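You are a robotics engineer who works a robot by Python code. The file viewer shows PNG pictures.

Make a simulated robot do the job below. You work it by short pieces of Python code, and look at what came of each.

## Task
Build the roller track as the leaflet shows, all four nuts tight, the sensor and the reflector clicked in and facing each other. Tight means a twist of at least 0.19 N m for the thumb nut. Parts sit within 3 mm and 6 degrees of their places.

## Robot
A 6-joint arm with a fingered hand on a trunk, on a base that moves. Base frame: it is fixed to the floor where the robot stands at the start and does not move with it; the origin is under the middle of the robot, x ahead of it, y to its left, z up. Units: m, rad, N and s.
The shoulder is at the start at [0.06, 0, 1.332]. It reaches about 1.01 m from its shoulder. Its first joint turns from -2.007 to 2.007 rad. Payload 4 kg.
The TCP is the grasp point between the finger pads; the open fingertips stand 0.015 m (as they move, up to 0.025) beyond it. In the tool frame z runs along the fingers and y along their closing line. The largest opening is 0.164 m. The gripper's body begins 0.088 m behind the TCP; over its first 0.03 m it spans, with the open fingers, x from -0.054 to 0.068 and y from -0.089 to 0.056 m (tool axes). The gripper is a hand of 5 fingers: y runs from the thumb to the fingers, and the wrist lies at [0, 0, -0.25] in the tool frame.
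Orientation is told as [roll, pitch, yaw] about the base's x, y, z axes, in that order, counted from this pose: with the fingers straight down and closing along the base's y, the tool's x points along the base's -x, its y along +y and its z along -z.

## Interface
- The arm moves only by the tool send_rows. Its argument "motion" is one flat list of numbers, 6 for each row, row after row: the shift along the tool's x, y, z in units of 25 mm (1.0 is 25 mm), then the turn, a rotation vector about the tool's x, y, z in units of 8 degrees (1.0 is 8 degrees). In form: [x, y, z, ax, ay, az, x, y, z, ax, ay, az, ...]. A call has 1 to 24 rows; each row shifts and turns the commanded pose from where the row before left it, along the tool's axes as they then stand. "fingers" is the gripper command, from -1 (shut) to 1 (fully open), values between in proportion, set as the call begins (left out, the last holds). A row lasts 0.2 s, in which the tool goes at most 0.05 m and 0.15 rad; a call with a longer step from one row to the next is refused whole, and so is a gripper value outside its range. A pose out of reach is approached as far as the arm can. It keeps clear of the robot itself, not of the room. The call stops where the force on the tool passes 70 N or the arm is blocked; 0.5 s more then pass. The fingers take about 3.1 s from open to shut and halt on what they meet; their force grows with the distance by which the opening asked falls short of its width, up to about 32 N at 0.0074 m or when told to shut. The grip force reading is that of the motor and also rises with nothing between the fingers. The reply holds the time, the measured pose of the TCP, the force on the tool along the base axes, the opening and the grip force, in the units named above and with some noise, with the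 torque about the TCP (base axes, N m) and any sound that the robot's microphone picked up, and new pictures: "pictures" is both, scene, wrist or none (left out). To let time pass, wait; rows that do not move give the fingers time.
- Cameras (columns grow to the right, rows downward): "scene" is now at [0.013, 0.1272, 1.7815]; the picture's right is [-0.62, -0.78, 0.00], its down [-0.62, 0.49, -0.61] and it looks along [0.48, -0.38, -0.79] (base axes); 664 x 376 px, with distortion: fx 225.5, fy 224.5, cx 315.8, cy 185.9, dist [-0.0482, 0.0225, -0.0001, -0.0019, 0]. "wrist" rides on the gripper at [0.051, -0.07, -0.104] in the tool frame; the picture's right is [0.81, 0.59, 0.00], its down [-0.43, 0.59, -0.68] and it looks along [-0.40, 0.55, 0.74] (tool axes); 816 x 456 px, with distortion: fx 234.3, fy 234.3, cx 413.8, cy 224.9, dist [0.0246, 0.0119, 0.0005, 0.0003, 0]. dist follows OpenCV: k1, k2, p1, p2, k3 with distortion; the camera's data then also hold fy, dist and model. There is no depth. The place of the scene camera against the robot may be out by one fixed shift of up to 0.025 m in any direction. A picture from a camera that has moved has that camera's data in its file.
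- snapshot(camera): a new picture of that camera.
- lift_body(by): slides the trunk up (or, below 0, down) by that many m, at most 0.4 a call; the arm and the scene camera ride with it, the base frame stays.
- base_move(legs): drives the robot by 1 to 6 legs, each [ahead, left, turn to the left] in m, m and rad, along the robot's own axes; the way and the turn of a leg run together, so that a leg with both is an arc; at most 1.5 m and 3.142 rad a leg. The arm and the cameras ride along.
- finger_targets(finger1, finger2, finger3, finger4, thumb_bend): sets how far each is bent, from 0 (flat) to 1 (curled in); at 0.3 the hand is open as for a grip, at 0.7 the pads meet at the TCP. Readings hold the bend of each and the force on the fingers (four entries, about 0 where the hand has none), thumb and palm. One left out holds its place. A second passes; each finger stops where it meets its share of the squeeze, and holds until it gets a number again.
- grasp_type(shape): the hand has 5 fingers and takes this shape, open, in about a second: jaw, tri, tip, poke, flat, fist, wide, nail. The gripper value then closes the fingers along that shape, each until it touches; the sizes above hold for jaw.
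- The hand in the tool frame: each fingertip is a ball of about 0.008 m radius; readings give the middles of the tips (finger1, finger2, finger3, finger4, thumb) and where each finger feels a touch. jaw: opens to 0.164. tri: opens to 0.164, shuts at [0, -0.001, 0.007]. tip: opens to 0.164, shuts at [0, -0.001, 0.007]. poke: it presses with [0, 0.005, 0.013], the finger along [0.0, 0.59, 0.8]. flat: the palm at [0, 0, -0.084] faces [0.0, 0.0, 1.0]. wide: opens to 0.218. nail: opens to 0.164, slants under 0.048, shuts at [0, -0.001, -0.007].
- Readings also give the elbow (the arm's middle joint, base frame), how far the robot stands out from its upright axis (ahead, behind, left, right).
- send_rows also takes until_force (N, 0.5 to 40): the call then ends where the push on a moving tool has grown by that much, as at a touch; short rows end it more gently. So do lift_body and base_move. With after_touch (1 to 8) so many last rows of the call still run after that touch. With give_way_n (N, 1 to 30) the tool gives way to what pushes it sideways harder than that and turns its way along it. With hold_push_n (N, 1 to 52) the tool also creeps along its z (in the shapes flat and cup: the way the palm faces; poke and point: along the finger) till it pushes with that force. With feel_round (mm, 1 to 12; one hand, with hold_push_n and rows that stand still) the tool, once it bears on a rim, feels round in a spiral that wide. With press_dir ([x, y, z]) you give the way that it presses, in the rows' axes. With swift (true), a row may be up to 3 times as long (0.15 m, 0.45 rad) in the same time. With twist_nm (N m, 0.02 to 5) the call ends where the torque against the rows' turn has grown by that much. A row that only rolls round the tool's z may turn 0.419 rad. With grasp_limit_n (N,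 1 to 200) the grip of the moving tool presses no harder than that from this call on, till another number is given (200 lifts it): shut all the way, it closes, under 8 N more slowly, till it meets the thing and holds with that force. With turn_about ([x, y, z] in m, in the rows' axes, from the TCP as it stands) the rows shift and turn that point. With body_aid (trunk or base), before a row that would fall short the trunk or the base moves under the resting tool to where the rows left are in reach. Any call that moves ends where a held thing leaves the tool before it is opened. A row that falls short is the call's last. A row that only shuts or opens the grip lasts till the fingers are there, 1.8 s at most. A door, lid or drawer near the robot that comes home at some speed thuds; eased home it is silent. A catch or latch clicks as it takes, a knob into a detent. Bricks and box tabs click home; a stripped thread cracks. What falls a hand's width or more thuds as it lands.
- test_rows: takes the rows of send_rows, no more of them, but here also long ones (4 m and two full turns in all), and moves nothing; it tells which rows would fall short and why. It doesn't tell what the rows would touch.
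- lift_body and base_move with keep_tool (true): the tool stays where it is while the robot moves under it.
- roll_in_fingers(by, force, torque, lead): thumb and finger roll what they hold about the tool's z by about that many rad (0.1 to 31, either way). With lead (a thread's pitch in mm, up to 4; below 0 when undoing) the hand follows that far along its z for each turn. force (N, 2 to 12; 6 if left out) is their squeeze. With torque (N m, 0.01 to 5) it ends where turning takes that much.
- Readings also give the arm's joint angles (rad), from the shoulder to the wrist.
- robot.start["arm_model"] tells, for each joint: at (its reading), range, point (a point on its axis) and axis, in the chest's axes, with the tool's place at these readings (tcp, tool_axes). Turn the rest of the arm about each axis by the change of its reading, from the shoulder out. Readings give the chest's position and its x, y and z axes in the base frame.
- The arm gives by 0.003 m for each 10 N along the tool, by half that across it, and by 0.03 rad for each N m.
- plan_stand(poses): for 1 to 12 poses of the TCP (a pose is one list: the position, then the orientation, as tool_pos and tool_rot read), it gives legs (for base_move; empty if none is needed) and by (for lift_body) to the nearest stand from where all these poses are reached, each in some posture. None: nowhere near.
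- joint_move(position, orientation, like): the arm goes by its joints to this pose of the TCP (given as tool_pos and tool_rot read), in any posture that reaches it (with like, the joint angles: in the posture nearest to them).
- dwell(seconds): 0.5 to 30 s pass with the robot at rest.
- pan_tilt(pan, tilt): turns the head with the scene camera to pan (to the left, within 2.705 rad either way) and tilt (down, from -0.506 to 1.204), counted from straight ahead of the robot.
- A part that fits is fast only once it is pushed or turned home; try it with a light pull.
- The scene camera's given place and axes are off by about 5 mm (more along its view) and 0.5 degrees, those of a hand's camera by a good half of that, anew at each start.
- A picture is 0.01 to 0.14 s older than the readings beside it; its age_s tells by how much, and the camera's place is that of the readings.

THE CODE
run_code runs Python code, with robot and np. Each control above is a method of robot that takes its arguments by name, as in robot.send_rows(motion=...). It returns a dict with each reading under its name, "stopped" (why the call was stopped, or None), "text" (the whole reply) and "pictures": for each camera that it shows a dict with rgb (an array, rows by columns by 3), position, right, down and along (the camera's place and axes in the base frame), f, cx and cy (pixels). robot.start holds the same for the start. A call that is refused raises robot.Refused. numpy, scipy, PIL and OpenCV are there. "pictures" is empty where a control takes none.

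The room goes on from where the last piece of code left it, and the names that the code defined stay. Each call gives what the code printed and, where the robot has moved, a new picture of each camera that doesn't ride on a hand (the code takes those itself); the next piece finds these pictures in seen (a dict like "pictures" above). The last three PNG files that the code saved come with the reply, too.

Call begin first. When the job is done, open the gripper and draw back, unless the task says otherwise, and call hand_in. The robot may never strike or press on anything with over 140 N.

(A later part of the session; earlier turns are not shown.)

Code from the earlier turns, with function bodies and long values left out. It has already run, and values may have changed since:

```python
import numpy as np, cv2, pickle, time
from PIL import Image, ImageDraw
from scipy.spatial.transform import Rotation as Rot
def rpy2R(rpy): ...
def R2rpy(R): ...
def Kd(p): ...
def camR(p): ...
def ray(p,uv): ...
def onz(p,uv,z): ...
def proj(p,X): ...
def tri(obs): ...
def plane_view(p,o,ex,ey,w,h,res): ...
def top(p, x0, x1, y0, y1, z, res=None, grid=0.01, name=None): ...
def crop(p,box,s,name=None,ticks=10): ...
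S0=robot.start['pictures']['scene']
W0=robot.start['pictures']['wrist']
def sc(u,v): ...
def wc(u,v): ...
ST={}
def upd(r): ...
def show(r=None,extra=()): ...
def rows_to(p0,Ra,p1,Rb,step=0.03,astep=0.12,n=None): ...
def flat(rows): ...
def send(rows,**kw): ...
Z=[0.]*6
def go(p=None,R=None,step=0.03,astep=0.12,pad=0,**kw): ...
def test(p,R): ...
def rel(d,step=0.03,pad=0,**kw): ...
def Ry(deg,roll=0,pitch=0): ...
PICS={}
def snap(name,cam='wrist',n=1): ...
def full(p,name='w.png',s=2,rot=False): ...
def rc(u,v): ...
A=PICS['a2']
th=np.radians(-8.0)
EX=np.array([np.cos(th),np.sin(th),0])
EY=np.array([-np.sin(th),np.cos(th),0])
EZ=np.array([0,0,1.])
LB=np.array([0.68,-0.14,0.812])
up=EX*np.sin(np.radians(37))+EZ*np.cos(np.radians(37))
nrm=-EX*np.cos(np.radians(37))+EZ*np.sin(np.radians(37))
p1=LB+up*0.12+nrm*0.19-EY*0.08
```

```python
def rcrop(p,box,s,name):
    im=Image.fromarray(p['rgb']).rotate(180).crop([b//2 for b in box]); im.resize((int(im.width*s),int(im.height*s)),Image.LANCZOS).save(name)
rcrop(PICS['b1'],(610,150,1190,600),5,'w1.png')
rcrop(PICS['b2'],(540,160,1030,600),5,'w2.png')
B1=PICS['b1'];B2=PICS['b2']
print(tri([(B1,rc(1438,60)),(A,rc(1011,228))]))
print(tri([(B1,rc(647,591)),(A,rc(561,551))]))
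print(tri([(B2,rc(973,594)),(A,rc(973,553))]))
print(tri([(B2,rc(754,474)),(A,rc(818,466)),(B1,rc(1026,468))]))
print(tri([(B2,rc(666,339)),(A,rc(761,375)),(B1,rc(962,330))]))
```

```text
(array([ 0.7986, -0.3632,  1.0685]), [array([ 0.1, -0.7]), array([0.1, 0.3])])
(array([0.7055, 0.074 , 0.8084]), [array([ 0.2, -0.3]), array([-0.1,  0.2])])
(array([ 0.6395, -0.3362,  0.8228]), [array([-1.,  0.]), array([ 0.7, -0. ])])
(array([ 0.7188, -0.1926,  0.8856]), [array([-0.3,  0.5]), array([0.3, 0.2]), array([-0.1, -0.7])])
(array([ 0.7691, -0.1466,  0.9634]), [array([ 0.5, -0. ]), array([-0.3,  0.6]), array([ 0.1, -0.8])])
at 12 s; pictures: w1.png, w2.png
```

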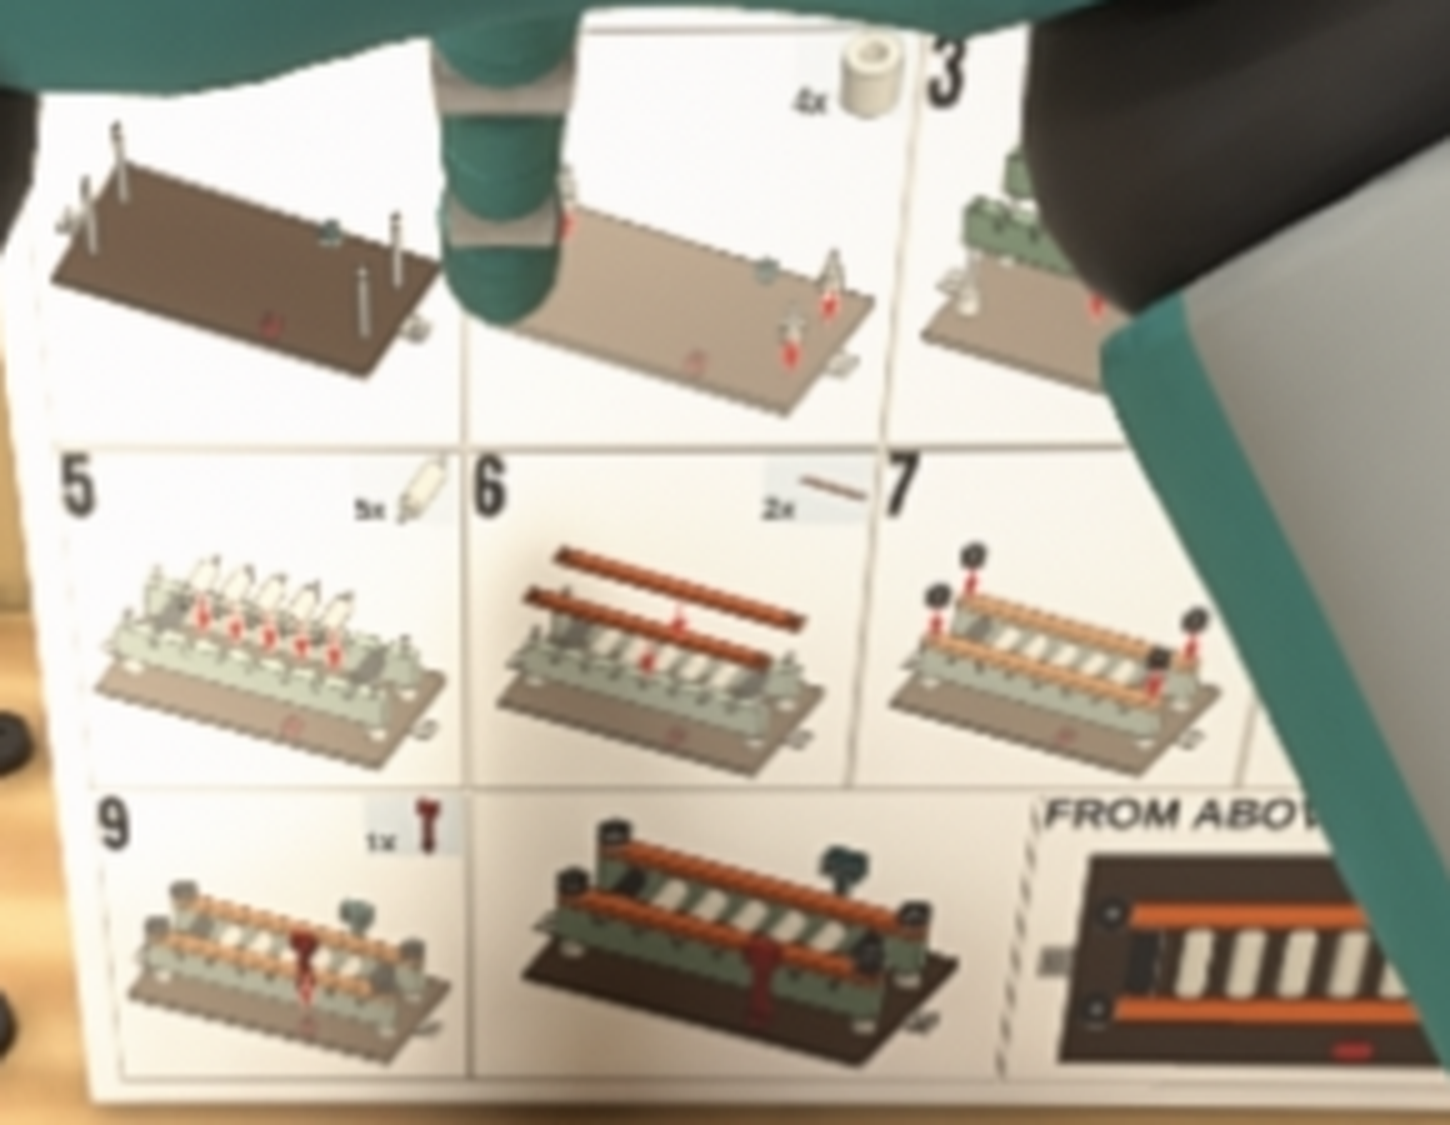

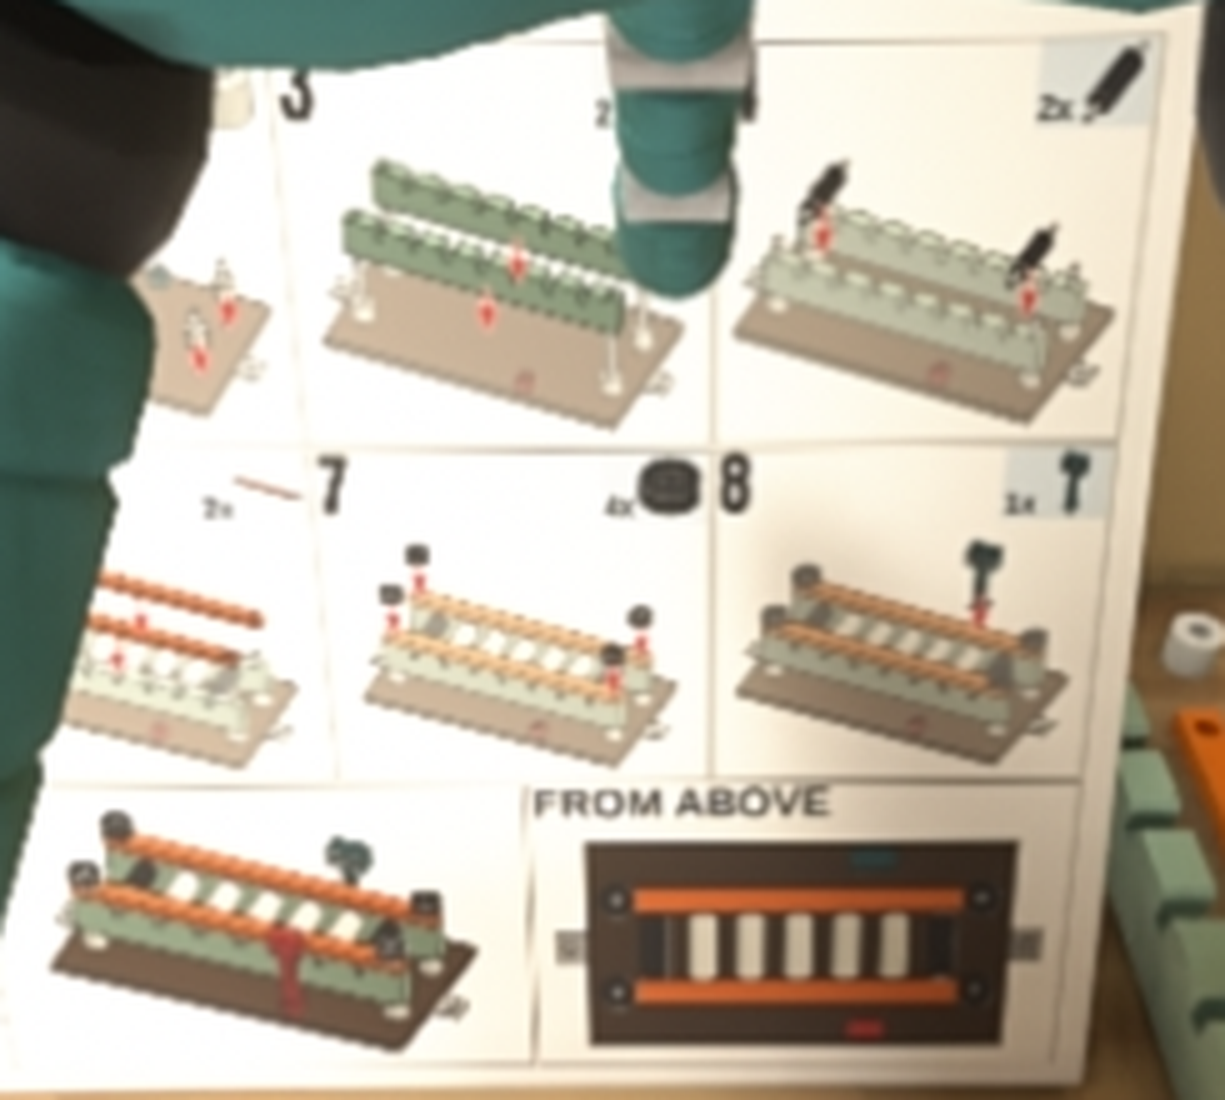

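```python
T=np.array([0.5,-0.05,1.02])
show(go(T,Ry(-62),pad=2),['chest position'])
for i in range(3):
    show(upd(robot.dwell(seconds=0.5)),['chest position'])
for i in range(3):
    show(go(T,Ry(-62),pad=2),['chest position'])
for d in [(0.002,0,0),(0.002,0,0),(-0.002,0,0),(-0.002,0,0),(0,0.002,0),(0,-0.002,0),(0,0,-0.002),(0,0,0.002)]:
    show(rel(d,pad=2))
print(ST['r']['text'])
```

```text
t=13.9 pos=[ 0.499  -0.051   1.0217] rpy=[ -0.1  -0.1 -62.3] F=[0.1, 0.7, -0.6] T=[0.01, 0.0, 0.02] w=0.2174 g=0.0 | mean force: [0.09, 0.46, 0.05] | joints allow a turn about the tool's z of: [3.491, -2.269] | chest position: [0.0011, 0.0009, 1.3321]
t=14.4 pos=[ 0.4989 -0.051   1.0217] rpy=[ -0.1  -0.1 -62.3] F=[0.0, -0.3, -0.1] T=[0.0, 0.01, 0.06] w=0.2174 g=0.0 | mean force: [-0.04, -0.26, -0.12] | chest position: [0.001, 0.001, 1.3328]
t=14.9 pos=[ 0.4989 -0.051   1.0217] rpy=[ -0.1  -0.1 -62.3] F=[0.1, -0.6, -0.2] T=[0.01, 0.02, 0.03] w=0.2174 g=0.1 | mean force: [0.05, -0.26, 0.06] | chest position: [0.001, 0.001, 1.3328]
t=15.4 pos=[ 0.4989 -0.051   1.0217] rpy=[ -0.1  -0.1 -62.3] F=[-0.8, -0.2, 0.2] T=[-0.02, -0.04, -0.01] w=0.2174 g=0.0 | mean force: [-0.21, 0.3, 0.3] | chest position: [0.001, 0.001, 1.3328]
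t=16.1 pos=[ 0.5006 -0.0479  1.0211] rpy=[ -0.2   0.  -61.7] F=[0.5, 0.4, 0.2] T=[-0.03, 0.01, -0.02] w=0.2174 g=0.0 | mean force: [0.17, -0.01, -0.39] | joints allow a turn about the tool's z of: [3.491, -2.269] | chest position: [0.0011, 0.001, 1.3328]
t=16.8 pos=[ 0.5003 -0.0524  1.0189] rpy=[  0.3   0.2 -61.9] F=[-0.5, 0.2, 1.0] T=[0.03, 0.01, -0.01] w=0.2174 g=0.0 | mean force: [-0.42, 0.07, 0.04] | joints allow a turn about the tool's z of: [3.491, -2.269] | chest position: [0.001, 0.0009, 1.3328]
t=17.5 pos=[ 0.4998 -0.0494  1.0185] rpy=[ -0.2   0.1 -61.9] F=[0.1, 0.1, 0.0] T=[-0.01, 0.05, 0.02] w=0.2174 g=0.0 | mean force: [0.19, -0.22, -0.3] | joints allow a turn about the tool's z of: [3.491, -2.443] | chest position: [0.0011, 0.0011, 1.3328]
t=18.2 pos=[ 0.5023 -0.0496  1.0197] rpy=[ -0.1   0.1 -61.9] F=[-0.1, 0.8, 0.6] T=[-0.02, 0.0, 0.01] w=0.2174 g=0.0 | mean force: [0.1, 0.57, 0.23] | joints allow a turn about the tool's z of: [3.491, -2.443]
t=18.9 pos=[ 0.5033 -0.0489  1.0191] rpy=[ -0.1   0.1 -61.9] F=[0.5, -0.2, -0.8] T=[0.02, 0.0, -0.02] w=0.2174 g=0.0 | mean force: [0.55, 0.07, -0.39] | joints allow a turn about the tool's z of: [3.491, -2.443]
t=19.6 pos=[ 0.5019 -0.0494  1.0189] rpy=[ -0.1   0.1 -61.9] F=[0.0, 0.2, 0.3] T=[-0.03, -0.01, -0.01] w=0.2174 g=0.1 | mean force: [-0.16, -0.11, 0.2] | joints allow a turn about the tool's z of: [3.491, -2.443]
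t=20.3 pos=[ 0.5008 -0.05    1.0213] rpy=[ -0.1  -0.1 -61.9] F=[0.1, -0.1, -1.7] T=[0.01, 0.02, 0.01] w=0.2174 g=0.0 | mean force: [0.1, 0.14, -0.1] | joints allow a turn about the tool's z of: [3.491, -2.443]
t=21.0 pos=[ 0.5011 -0.0473  1.0182] rpy=[ -0.1  -0.1 -61.9] F=[-0.3, -0.3, 0.3] T=[0.0, 0.01, -0.01] w=0.2174 g=0.0 | mean force: [-0.09, -0.19, 0.15] | joints allow a turn about the tool's z of: [3.491, -2.443]
t=21.7 pos=[ 0.5004 -0.0506  1.0188] rpy=[ -0.1   0.1 -61.9] F=[-0.4, -1.1, 0.1] T=[-0.03, -0.01, 0.02] w=0.2174 g=0.0 | mean force: [-0.08, 0.09, -0.34] | joints allow a turn about the tool's z of: [3.491, -2.443]
t=22.4 pos=[ 0.4999 -0.0488  1.0169] rpy=[ -0.1   0.1 -61.9] F=[0.5, 0.2, 0.2] T=[0.0, 0.04, 0.01] w=0.2174 g=0.0 | mean force: [0.01, 0.19, -0.04] | joints allow a turn about the tool's z of: [3.491, -2.443]
t=23.1 pos=[ 0.5004 -0.0499  1.0192] rpy=[ -0.1   0.1 -61.9] F=[0.2, 0.4, 0.0] T=[0.03, 0.0, 0.0] w=0.2174 g=0.0 | mean force: [-0.1, 0.15, -0.02] | joints allow a turn about the tool's z of: [3.491, -2.443]
time_s: 23.1
tool_pos: [0.5004, -0.0499, 1.0192]
tool_rot: [-0.002, 0.001, -1.08]
ft_force: [0.2, 0.4, 0.0]
mean force: [-0.1, 0.15, -0.02]
wrist_torque: [0.03, 0.0, 0.0]
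width: 0.2174
grip_force: 0.0
shape: wide
bend: [0.08, 0.0, 0.0, 0.0, 0.0]
finger forces: [0.1, 0.0, 0.1, 0.0, 0.0, 0.0]
fingertips: [[0.1086, -0.0361, -0.007], [0.0687, 0.0959, -0.0108], [-0.0681, 0.0954, -0.0107], [-0.113, -0.0363, -0.0112], [-0.0002, -0.1169, -0.0128]]
joint angles: [0.113, 0.559, 0.0, 2.1, -0.005, 0.483, -0.6]
elbow: [0.2799, -0.0251, 1.611]
joints allow a turn about the tool's z of: [3.491, -2.443]
trunk travel left (down, up): [-0.86, 0.13]
robot x, y, heading: [0.002, 0.0007, -0.0]
stands out: [0.629, 0.308, 0.308, 0.308]
chest position: [0.001, 0.001, 1.3328]
chest axes: [[1.0, 0.0, -0.0014], [0.0, 1.0, -0.0006], [0.0014, 0.0006, 1.0]]
head pan, tilt: [-0.674, 0.915]
at 23 s; pictures: scene
```

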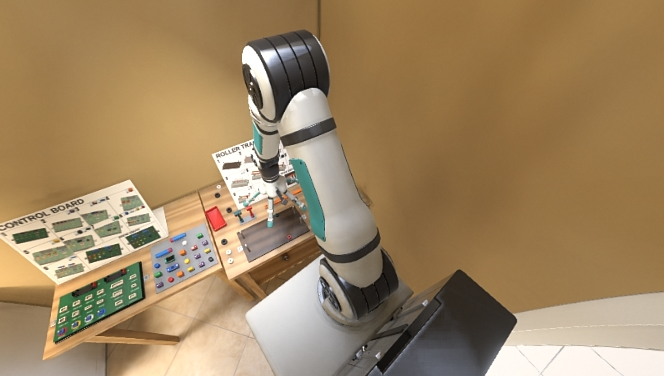

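```python
def shift(a,b,box):
    g=lambda p: cv2.cvtColor(p['rgb'],cv2.COLOR_RGB2GRAY).astype(np.float32)
    A_=g(a)[box[1]:box[3],box[0]:box[2]];B_=g(b)[box[1]:box[3],box[0]:box[2]]
    M=np.eye(2,3,dtype=np.float32)
    c,M=cv2.findTransformECC(A_,B_,M,cv2.MOTION_TRANSLATION,(3,100,1e-6),None,3)
    return M[:,2]
ref=snap('r0'); full(ref,'w.png',rot=True)
box=(300,120,500,220)
Xc=onz(ref,(400,170),0.812)
for i in range(10):
    if i<3: r=send([Z,Z])
    else: r=send([[0.4,0,0,0,0,0],[-0.4,0,0,0,0,0],Z,Z,Z])
    p=snap('tmp')
    print(ST['p'],r['tool_rot'],r['joint angles'],'img',shift(ref,p,box),'pred',proj(p,Xc)-proj(ref,Xc))
```

```text
[ 0.5004 -0.0499  1.0192] [-0.002, 0.001, -1.08] [0.113, 0.559, 0.0, 2.1, -0.005, 0.483, -0.6] img [0.0039 0.0984] pred [0.0046 0.0526]
[ 0.5003 -0.0499  1.0191] [-0.002, 0.001, -1.08] [0.113, 0.559, 0.0, 2.1, -0.005, 0.483, -0.6] img [0.0418 0.1264] pred [0.0052 0.0692]
[ 0.5004 -0.0499  1.0192] [-0.002, 0.001, -1.08] [0.113, 0.559, 0.0, 2.1, -0.005, 0.483, -0.6] img [0.003  0.0895] pred [0.0046 0.0526]
[ 0.5002 -0.05    1.0192] [-0.002, 0.001, -1.08] [0.113, 0.559, 0.0, 2.101, -0.003, 0.483, -0.602] img [-0.0371  0.5408] pred [0.0714 0.1352]
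[ 0.5014 -0.0503  1.0202] [-0.002, 0.001, -1.08] [0.113, 0.559, 0.0, 2.098, -0.003, 0.487, -0.602] img [ 0.0402 -0.5807] pred [ 0.0272 -0.4405]
[ 0.5011 -0.0506  1.0193] [-0.002, 0.001, -1.08] [0.115, 0.562, 0.0, 2.098, -0.005, 0.483, -0.602] img [0.4077 0.219 ] pred [-0.6394  0.2385]
[ 0.5007 -0.0499  1.0198] [-0.002, 0.001, -1.08] [0.112, 0.559, 0.0, 2.1, -0.003, 0.485, -0.6] img [-0.4536 -0.131 ] pred [-0.8625  0.3844]
[ 0.4994 -0.0488  1.0197] [-0.002, 0.001, -1.08] [0.112, 0.559, 0.0, 2.101, -0.003, 0.483, -0.6] img [-0.4866  0.1716] pred [-0.6971  1.324 ]
[ 0.5017 -0.0497  1.021 ] [-0.002, 0.001, -1.08] [0.113, 0.557, 0.0, 2.101, -0.003, 0.485, -0.6] img [-0.2403 -0.1528] pred [-0.3717 -0.5672]
[ 0.5006 -0.0501  1.0196] [-0.002, 0.001, -1.08] [0.113, 0.559, 0.0, 2.1, -0.003, 0.485, -0.6] img [-0.1413 -0.1268] pred [-1.3576  0.8059]
at 33 s; pictures: scene, w.png
```

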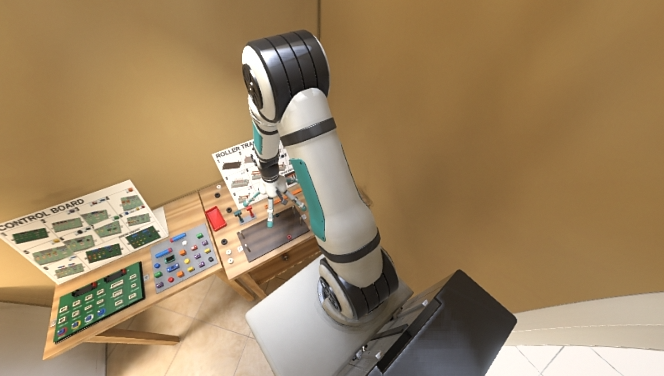

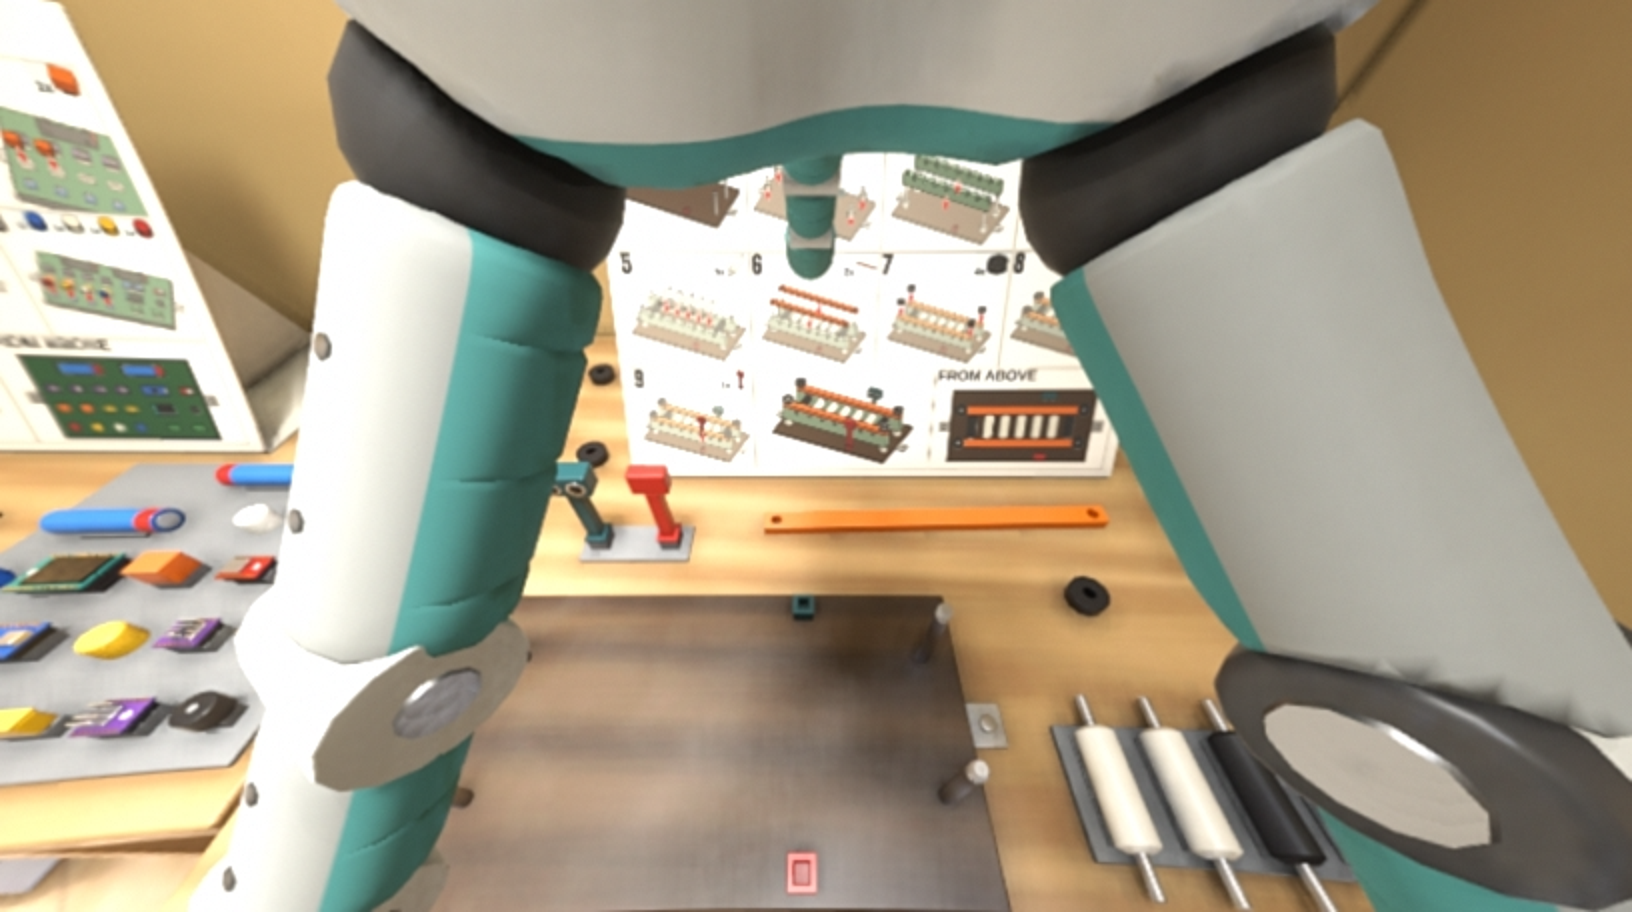

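```python
lib3=r'''
def W(a,b,z): return a*EX+b*EY+z*EZ
def AB(X):
    X=np.array(X); return np.stack([X@EX,X@EY,X[...,2]],-1)
def sync():
    ST['cp']=ST['p'].copy(); ST['cR']=ST['R'].copy(); ST['k']=1.0
def send(rows,**kw):
    r=None
    for i in range(0,len(rows),24):
        ch=rows[i:i+24]
        r=upd(robot.send_rows(motion=flat(ch),**kw))
        if r['stopped'] or any(k in kw for k in('hold_push_n','give_way_n','turn_about','feel_round')):
            sync()
            if r['stopped']: break
        else:
            mv=False
            for w in ch:
                w=np.array(w); mv|=bool(np.any(w!=0))
                ST['cp']=ST['cp']+ST['cR']@w[:3]*0.025; ST['cR']=ST['cR']@Rot.from_rotvec(w[3:]*np.radians(8)).as_matrix()
            e=ST['p']-ST['cp']; ST['e']=e
            F=np.linalg.norm(r.get('mean force',r['ft_force']))
            if np.linalg.norm(e)>0.006 and F<3: print('  big pose error',e); sync()
            elif mv and F<3:
                k=max(0.2,ST['k']/(1+ST['k'])); ST['k']=k
                ST['cp']=ST['cp']+k*e
                ST['cR']=Rot.from_rotvec(k*Rot.from_matrix(ST['R']@ST['cR'].T).as_rotvec()).as_matrix()@ST['cR']
    return r
def go(p=None,R=None,step=0.03,astep=0.12,pad=2,**kw):
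    p=ST['cp'] if p is None else np.array(p,float); R=ST['cR'] if R is None else R
    return send(rows_to(ST['cp'],ST['cR'],p,R,step,astep)+[Z]*pad,**kw)
def rel(d,step=0.03,pad=2,**kw):
    return go(ST['cp']+np.array(d),None,step,pad=pad,**kw)
def yawnow():
    q=ST['r']['joint angles']; y0=-np.degrees(q[0]+q[6]+q[4]*np.cos(q[5])+np.pi/2)
    y=np.degrees(R2rpy(ST['cR'])[2]); return y+360*np.round((y0-y)/360)
def goy(p,yaw,**kw):
    # upright tool, yaw unwrapped, degrees
    y0=yawnow(); p=ST['cp'].copy() if p is None else np.array(p,float); n=int(abs(yaw-y0)//150)+1; p0=ST['cp'].copy()
    for i in range(1,n+1):
        r=go(p0+(p-p0)*i/n,Ry(y0+(yaw-y0)*i/n),**kw)
        if r['stopped']: break
    return r
_snap0=snap
def snap(name,cam='wrist',n=1):
    p=_snap0(name,cam,n); p['cp']=ST['cp'].copy(); p['cR']=ST['cR'].copy(); p['q']=ST['r']['joint angles']; p['shape']=ST['r']['shape']; return p
def sheet(names,out,cols=2,rot=True):
    ims=[Image.fromarray(PICS[n]['rgb']) for n in names]
    rows=-(-len(ims)//cols); S=Image.new('RGB',(816*cols,456*rows))
    for i,im in enumerate(ims):
        im=im.rotate(180) if rot else im
        ImageDraw.Draw(im).text((5,5),names[i],fill=(255,255,0)); S.paste(im,(816*(i%cols),456*(i//cols)))
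    S.save(out)
'''
open('lib3.py','w').write(lib3); exec(lib3)
sync()
poses=[(0.42,0.07,0.98,-62),(0.45,0.20,0.98,-62),(0.58,0.26,1.0,-62),(0.50,0.20,0.97,-10),(0.50,0.10,0.97,28),(0.50,-0.05,0.97,28)]
names=[]
for i,(a,b,z,y) in enumerate(poses):
    r=goy(W(a,b,z),y); print(ST['e'],r['stopped']); snap('c%d'%i,n=2); names.append('c%d'%i)
    if r['stopped']: break
sheet(names,'w.png')
```

```text
[ 0.0015  0.002  -0.0004] None
[-0.0025 -0.0009  0.0022] None
[-0.0004  0.0007 -0.0007] None
[ 0.0012  0.0003 -0.0018] None
[ 0.0005 -0.0022 -0.0015] None
[-0.0001 -0.0005 -0.0006] None
at 44 s; pictures: scene, w.png
```

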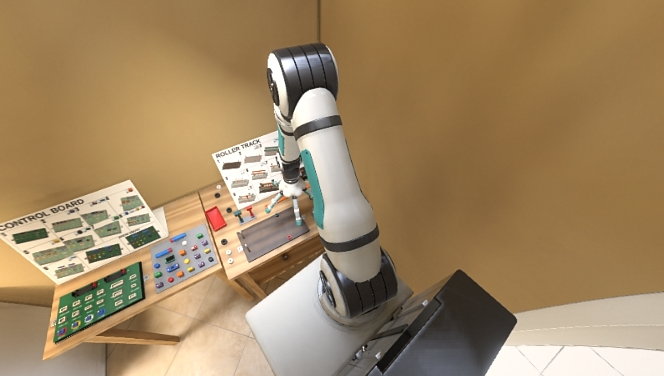

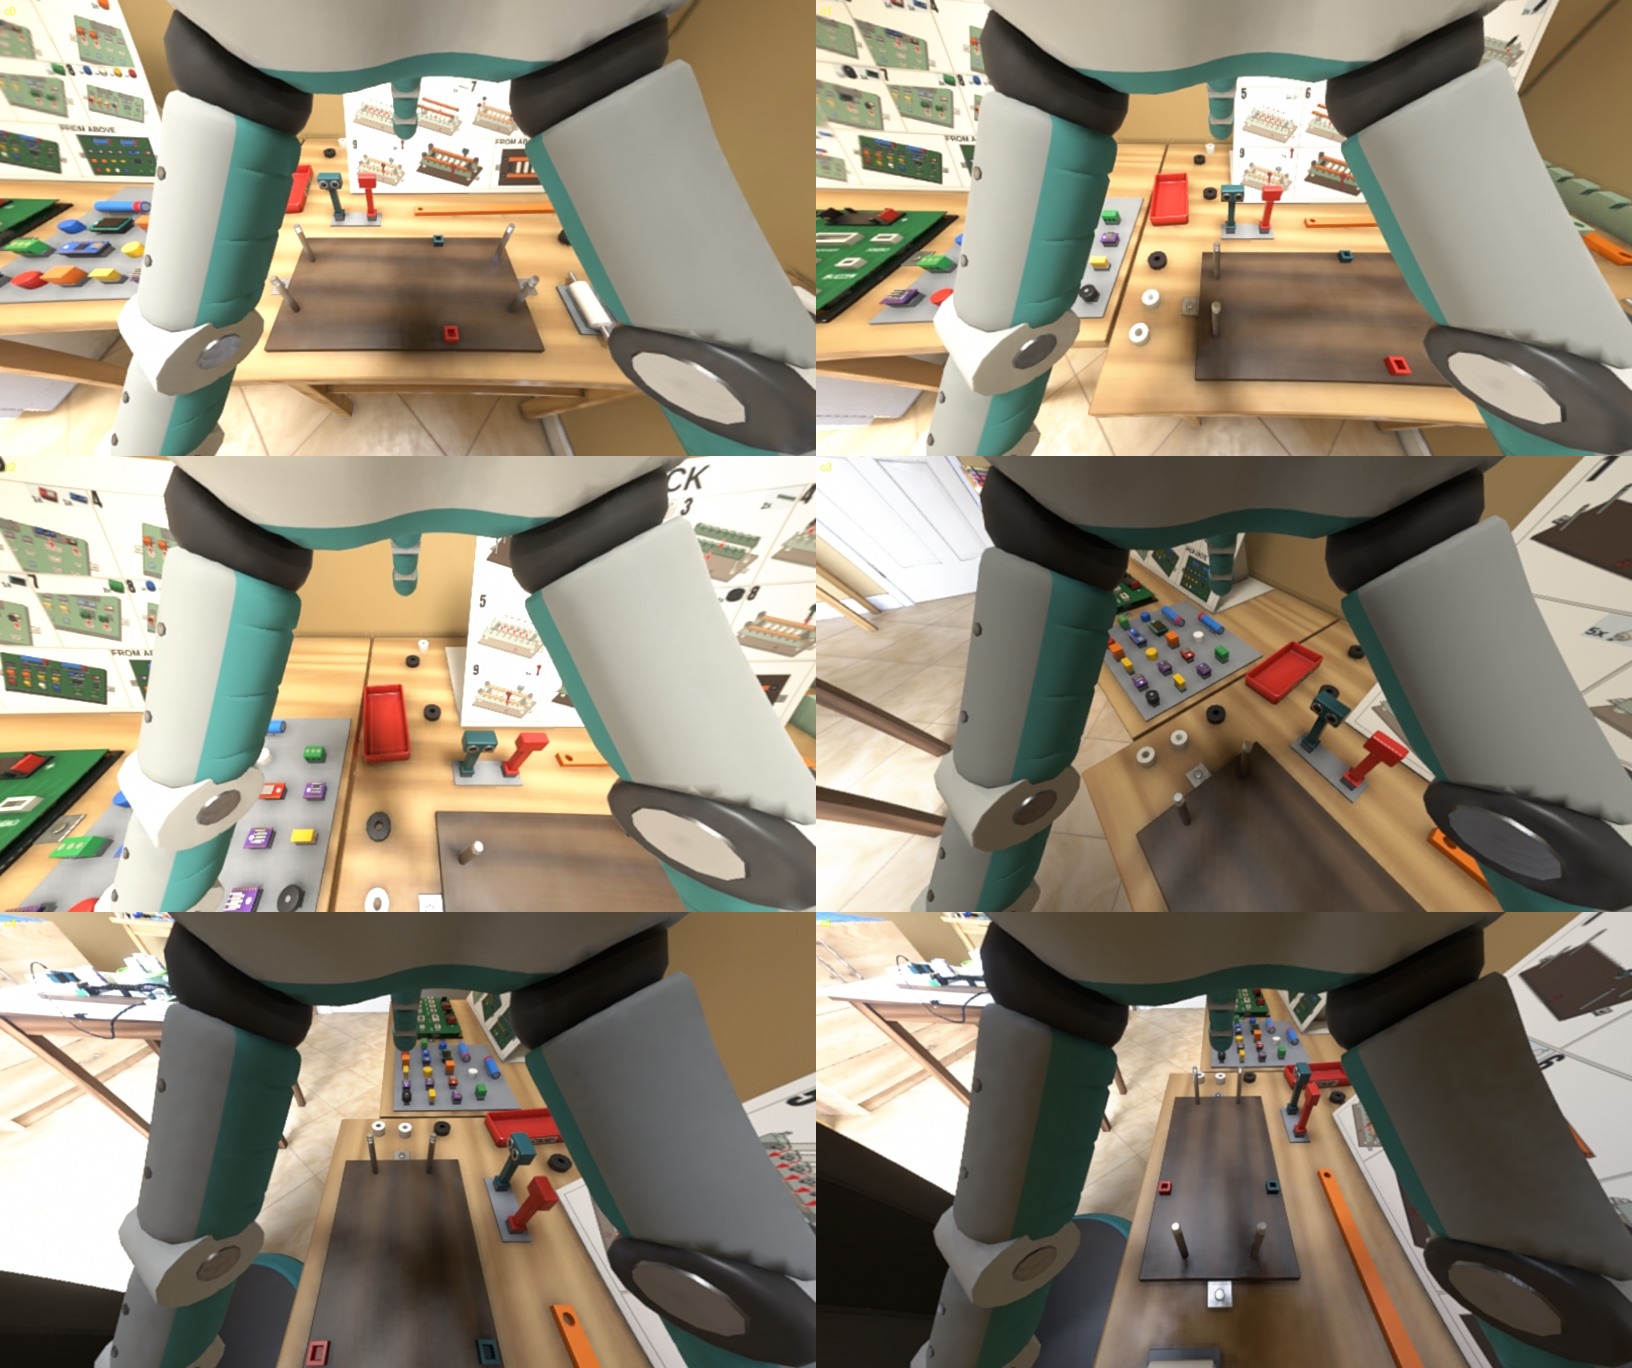

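```python
poses=[(0.45,-0.10,0.97,-62),(0.45,-0.24,0.98,-62),(0.52,-0.22,0.98,-105),(0.52,-0.20,0.97,-152),(0.50,0.0,0.97,-152),(0.50,0.20,0.97,-152),
       (0.54,0.22,0.98,-242),(0.54,0.07,0.98,-242),(0.52,-0.08,0.98,-242),(0.52,-0.22,0.98,-242),(0.53,0.1,0.98,-200),(0.5,0.12,0.97,-110)]
names=[]
for i,(a,b,z,y) in enumerate(poses):
    r=goy(W(a,b,z),y); print(ST['e'],r['stopped']); snap('d%d'%i,n=2); names.append('d%d'%i)
    if r['stopped']: break
sheet(names[:6],'w1.png');sheet(names[6:],'w2.png')
```

```text
[0.0011 0.0003 0.0012] None
[-0.0008 -0.0009  0.0017] None
[-0.0017 -0.0002 -0.0002] None
[-0.0001  0.0006  0.0004] None
[0.0002 0.0027 0.002 ] None
[-0.002   0.0012  0.0003] None
[-0.0012  0.0013 -0.0015] None
[-0.001   0.0007  0.0005] None
[ 0.0001 -0.0021  0.0003] None
[-0.001  -0.0001 -0.002 ] None
[-0.001   0.0009  0.0012] None
[ 0.0005 -0.001  -0.0009] None
at 75 s; pictures: scene, w1.png, w2.png
```

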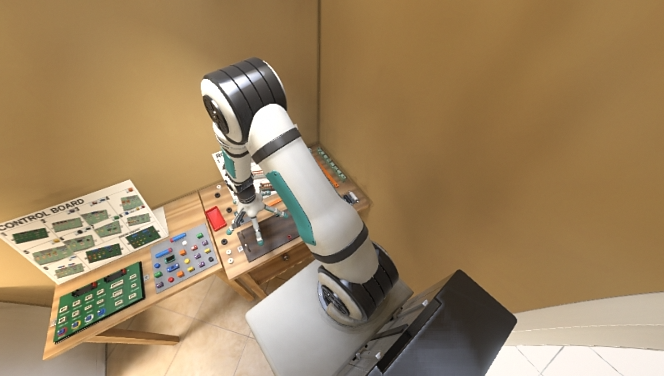

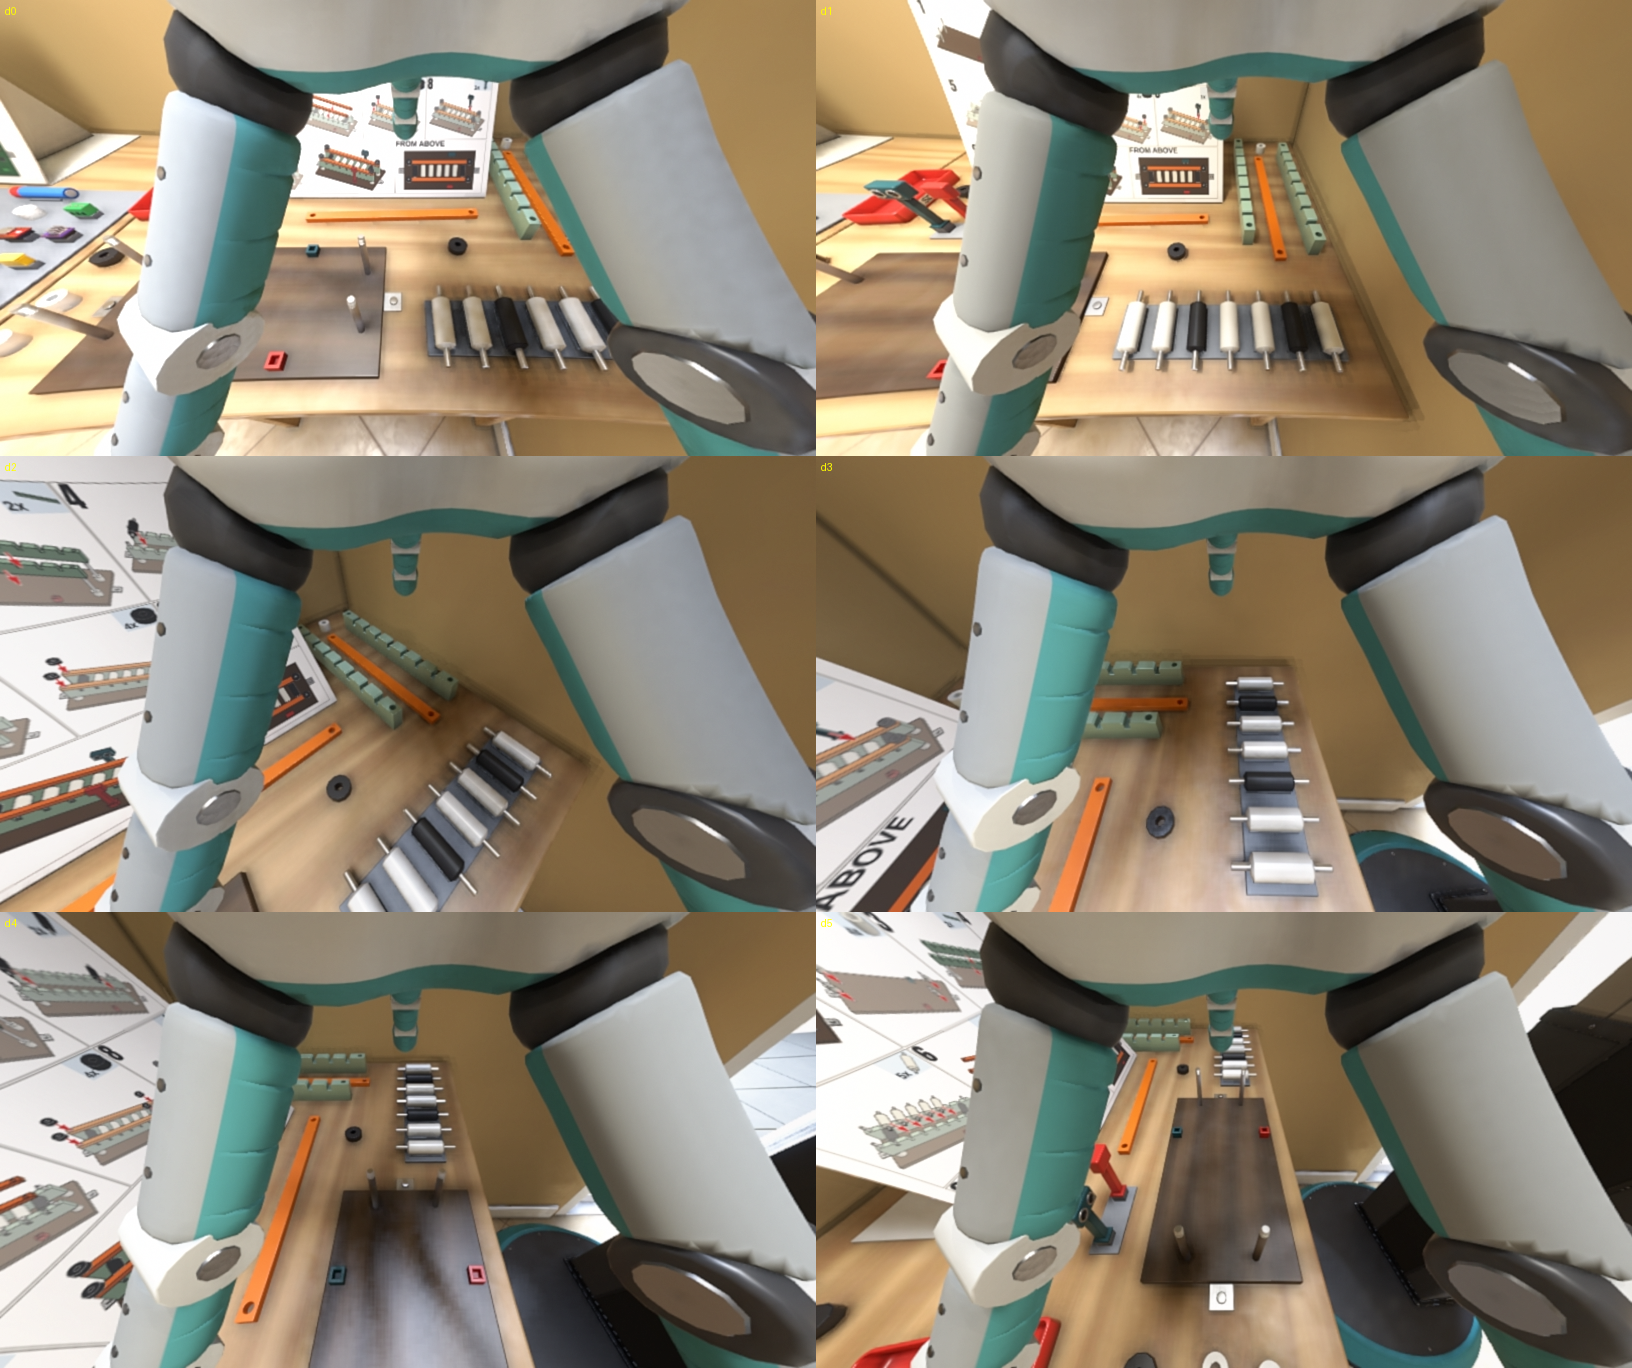

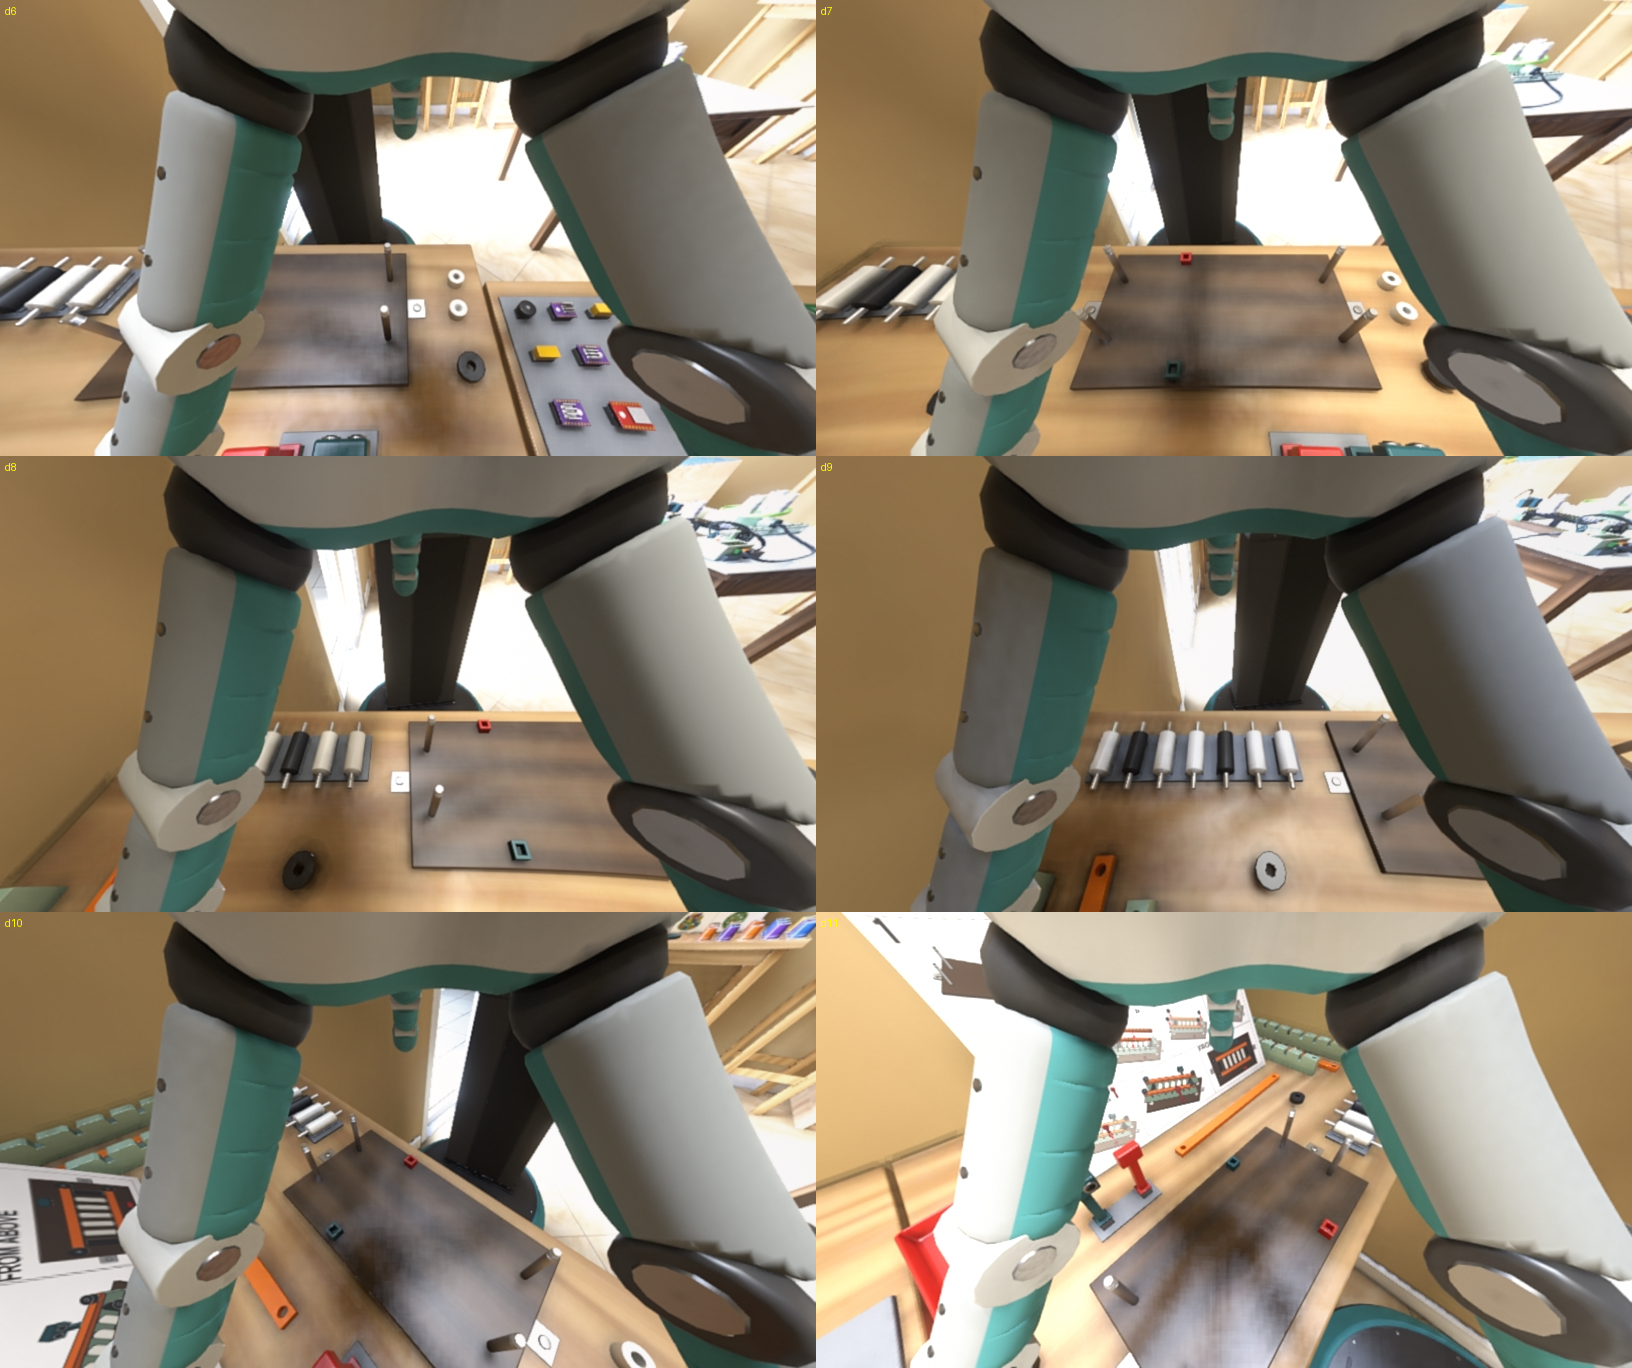

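```python
from scipy.optimize import least_squares
def rr(u,v): return (815-u,455-v)
L={'red':{'c0':(451,333),'c1':(582,365),'c4':(317,440),'c5':(349,275),'d0':(275,359),'d4':(476,362),'d5':(448,219),'d7':(370,257),'d8':(484,269),'d10':(411,249),'d11':(513,315)},
'teal':{'c0':(438,240),'c1':(530,256),'c4':(486,439),'c5':(457,274),'d0':(313,250),'d4':(337,362),'d5':(361,219),'d7':(358,369),'d8':(520,394),'d10':(335,319),'d11':(417,251)},
'nut1':{'d0':(457,244),'d1':(361,250),'d2':(339,331),'d3':(344,365),'d4':(353,220),'d8':(299,413),'d9':(454,415),'d11':(481,185)},
'tabR':{'d0':(393,301),'d1':(281,306),'c5':(403,382),'d8':(399,325),'d9':(520,326)},
'tabL':{'c1':(373,305),'c3':(382,318),'c4':(402,243),'d5':(405,385),'d6':(417,308),'d10':(544,430)},
'sp1':{'c1':(322,332),'c3':(330,299),'c4':(378,214),'d6':(456,276),'d7':(575,278)},
'sp2':{'c1':(334,296),'c3':(363,282),'c4':(404,215),'d6':(459,307),'d7':(591,312),'c2':(376,446)},
'nut2':{'c1':(341,259),'c2':(378,370),'c3':(399,257),'d6':(472,366),'c4':(443,214)},
'sFL':{'c0':(277,281),'c1':(399,305),'c3':(362,341),'c4':(370,226),'d5':(450,317),'d6':(388,246),'d7':(526,249),'d10':(556,340)},
'sBL':{'c0':(297,227),'c1':(400,244),'c2':(478,391),'c4':(433,226),'d5':(362,317),'d6':(385,309),'d7':(557,313),'d10':(521,428),'d11':(293,370)},
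'sFR':{'c0':(535,281),'c5':(360,314),'d0':(351,299),'d8':(431,262),'d9':(571,262),'d10':(353,208)},
'sBR':{'c0':(512,227),'c5':(446,314),'d0':(361,240),'d8':(439,333),'d11':(476,200),'d10':(306,238)},
}
pn=sorted({n for v in L.values() for n in v}); ln=list(L)
# nominal mount
p=PICS['c0']
Ms=[(p['tR'].T@camR(p),p['tR'].T@(p['position']-p['tp'])) for p in [PICS[n] for n in pn]]
Rm=Rot.from_matrix([m[0] for m in Ms]).mean().as_matrix(); tm=np.mean([m[1] for m in Ms],0)
print(Rm.T,tm,np.std([m[1] for m in Ms],0),np.std([Rot.from_matrix(Rm.T@m[0]).as_rotvec() for m in Ms],0))
def mkcam(p,mount,dp=np.zeros(6),src='mix'):
    if src=='pic': R=camR(p)@Rm.T; t=p['position']-R@tm
    elif src=='tool': R=p['tR'];t=p['tp']
    elif src=='cmd': R=p['cR'];t=p['cp']
    else:
        R1=camR(p)@Rm.T; t1=p['position']-R1@tm
        R=Rot.from_matrix([R1,p['tR']]).mean().as_matrix(); t=(t1+p['tp'])/2
    R=Rot.from_rotvec(dp[3:]).as_matrix()@R; t=t+dp[:3]
    Rc=R@Rot.from_rotvec(mount[3:6]).as_matrix()@Rm; q=dict(p)
    q['position']=t+R@(tm+mount[:3]); q['right'],q['down'],q['along']=Rc.T; q['TR']=R; q['TP']=t
    if len(mount)>6: q['f']=p['f']*(1+mount[6]); q['fy']=p['fy']*(1+mount[6]); q['cx']=p['cx']+mount[7]*234;q['cy']=p['cy']+mount[8]*234
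    return q
X0=np.array([tri([(PICS[n],rr(*uv)) for n,uv in L[l].items()])[0] for l in ln])
for src in['pic','tool','cmd','mix']:
    def f(x):
        C={n:mkcam(PICS[n],x[:6],src=src) for n in pn}; X=x[6:].reshape(-1,3)
        return np.concatenate([proj(C[n],X[i])-rr(*uv) for i,l in enumerate(ln) for n,uv in L[l].items()])
    s=least_squares(f,np.r_[np.zeros(6),X0.ravel()],x_scale=0.001); print(src,s.x[:6],np.sqrt(np.mean(s.fun**2)))
for l,X in zip(ln,s.x[6:].reshape(-1,3)): print(l,AB(X))
MOUNT=s.x[:6]; LM=dict(zip(ln,s.x[6:].reshape(-1,3)))
```

```text
[[ 0.8089  0.588   0.0006]
 [-0.4325  0.5957 -0.6769]
 [-0.3984  0.5472  0.7361]] [ 0.051  -0.0699 -0.1042] [0.0009 0.0006 0.0007] [0.0016 0.0014 0.0017]
pic [-0.0004  0.0022  0.0141 -0.0133  0.0004 -0.0076] 0.9773657175984016
tool [ 0.0001  0.0016  0.1334 -0.0139 -0.0009 -0.0087] 0.9748314156962821
cmd [-0.0015  0.0023  1.2081 -0.0095  0.0054 -0.0085] 1.0825395842723469
mix [-0.0002  0.0019  0.1013 -0.0137  0.     -0.0083] 0.9286865046522893
red [0.4307 0.0234 0.7224]
teal [0.5642 0.024  0.7207]
nut1 [ 0.5786 -0.177   0.7147]
tabR [ 0.4972 -0.0869  0.7057]
tabL [0.4966 0.2359 0.7061]
sp1 [0.4594 0.2875 0.719 ]
sp2 [0.502  0.284  0.7185]
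nut2 [0.5604 0.2874 0.7164]
sFL [0.4606 0.2021 0.78  ]
sBL [0.5324 0.2029 0.7808]
sFR [ 0.4616 -0.0529  0.781 ]
sBR [ 0.5333 -0.0527  0.7795]
at 75 s; pictures: none, as the robot has not moved
```

```python
def Rt(yaw,axis,deg): return Rot.from_rotvec(np.array(axis)*np.radians(deg)).as_matrix()@Ry(yaw)
ps=[(W(0.50,0.07,0.99),Rt(-62,EY,28)),(W(0.50,0.12,1.0),Rt(-152,EX,28)),(W(0.50,0.0,1.0),Rt(-152,EX,28)),(W(0.50,0.10,1.0),Rt(-152,EX,-20)),(W(0.48,0.07,1.0),Rt(-62,EX,25)),(W(0.48,0.03,1.0),Rt(-62,EX,-25))]
for p_,R_ in ps: test(p_,R_)
```

```text
every row is in reach
fingertips at the last pose, as now bent (base frame): [[0.436, 0.077, 1.041], [0.557, 0.105, 0.984], [0.613, -0.015, 0.946], [0.527, -0.117, 0.983], [0.418, -0.057, 1.046]]
every row is in reach
fingertips at the last pose, as now bent (base frame): [[0.589, 0.118, 1.051], [0.617, -0.003, 0.994], [0.496, -0.058, 0.955], [0.395, 0.027, 0.993], [0.454, 0.136, 1.057]]
every row is in reach
fingertips at the last pose, as now bent (base frame): [[0.572, -0.001, 1.051], [0.6, -0.122, 0.993], [0.48, -0.177, 0.955], [0.378, -0.091, 0.993], [0.438, 0.017, 1.057]]
every row is in reach
fingertips at the last pose, as now bent (base frame): [[0.588, 0.109, 0.976], [0.615, -0.016, 1.024], [0.494, -0.076, 1.051], [0.393, 0.014, 1.024], [0.454, 0.132, 0.981]]
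every row is in reach
fingertips at the last pose, as now bent (base frame): [[0.4, 0.073, 1.035], [0.534, 0.093, 1.058], [0.6, -0.018, 1.011], [0.507, -0.108, 0.963], [0.382, -0.051, 0.983]]
every row is in reach
fingertips at the last pose, as now bent (base frame): [[0.396, 0.039, 0.979], [0.53, 0.063, 0.964], [0.596, -0.049, 1.011], [0.503, -0.139, 1.058], [0.378, -0.08, 1.041]]
at 75 s; pictures: scene
```

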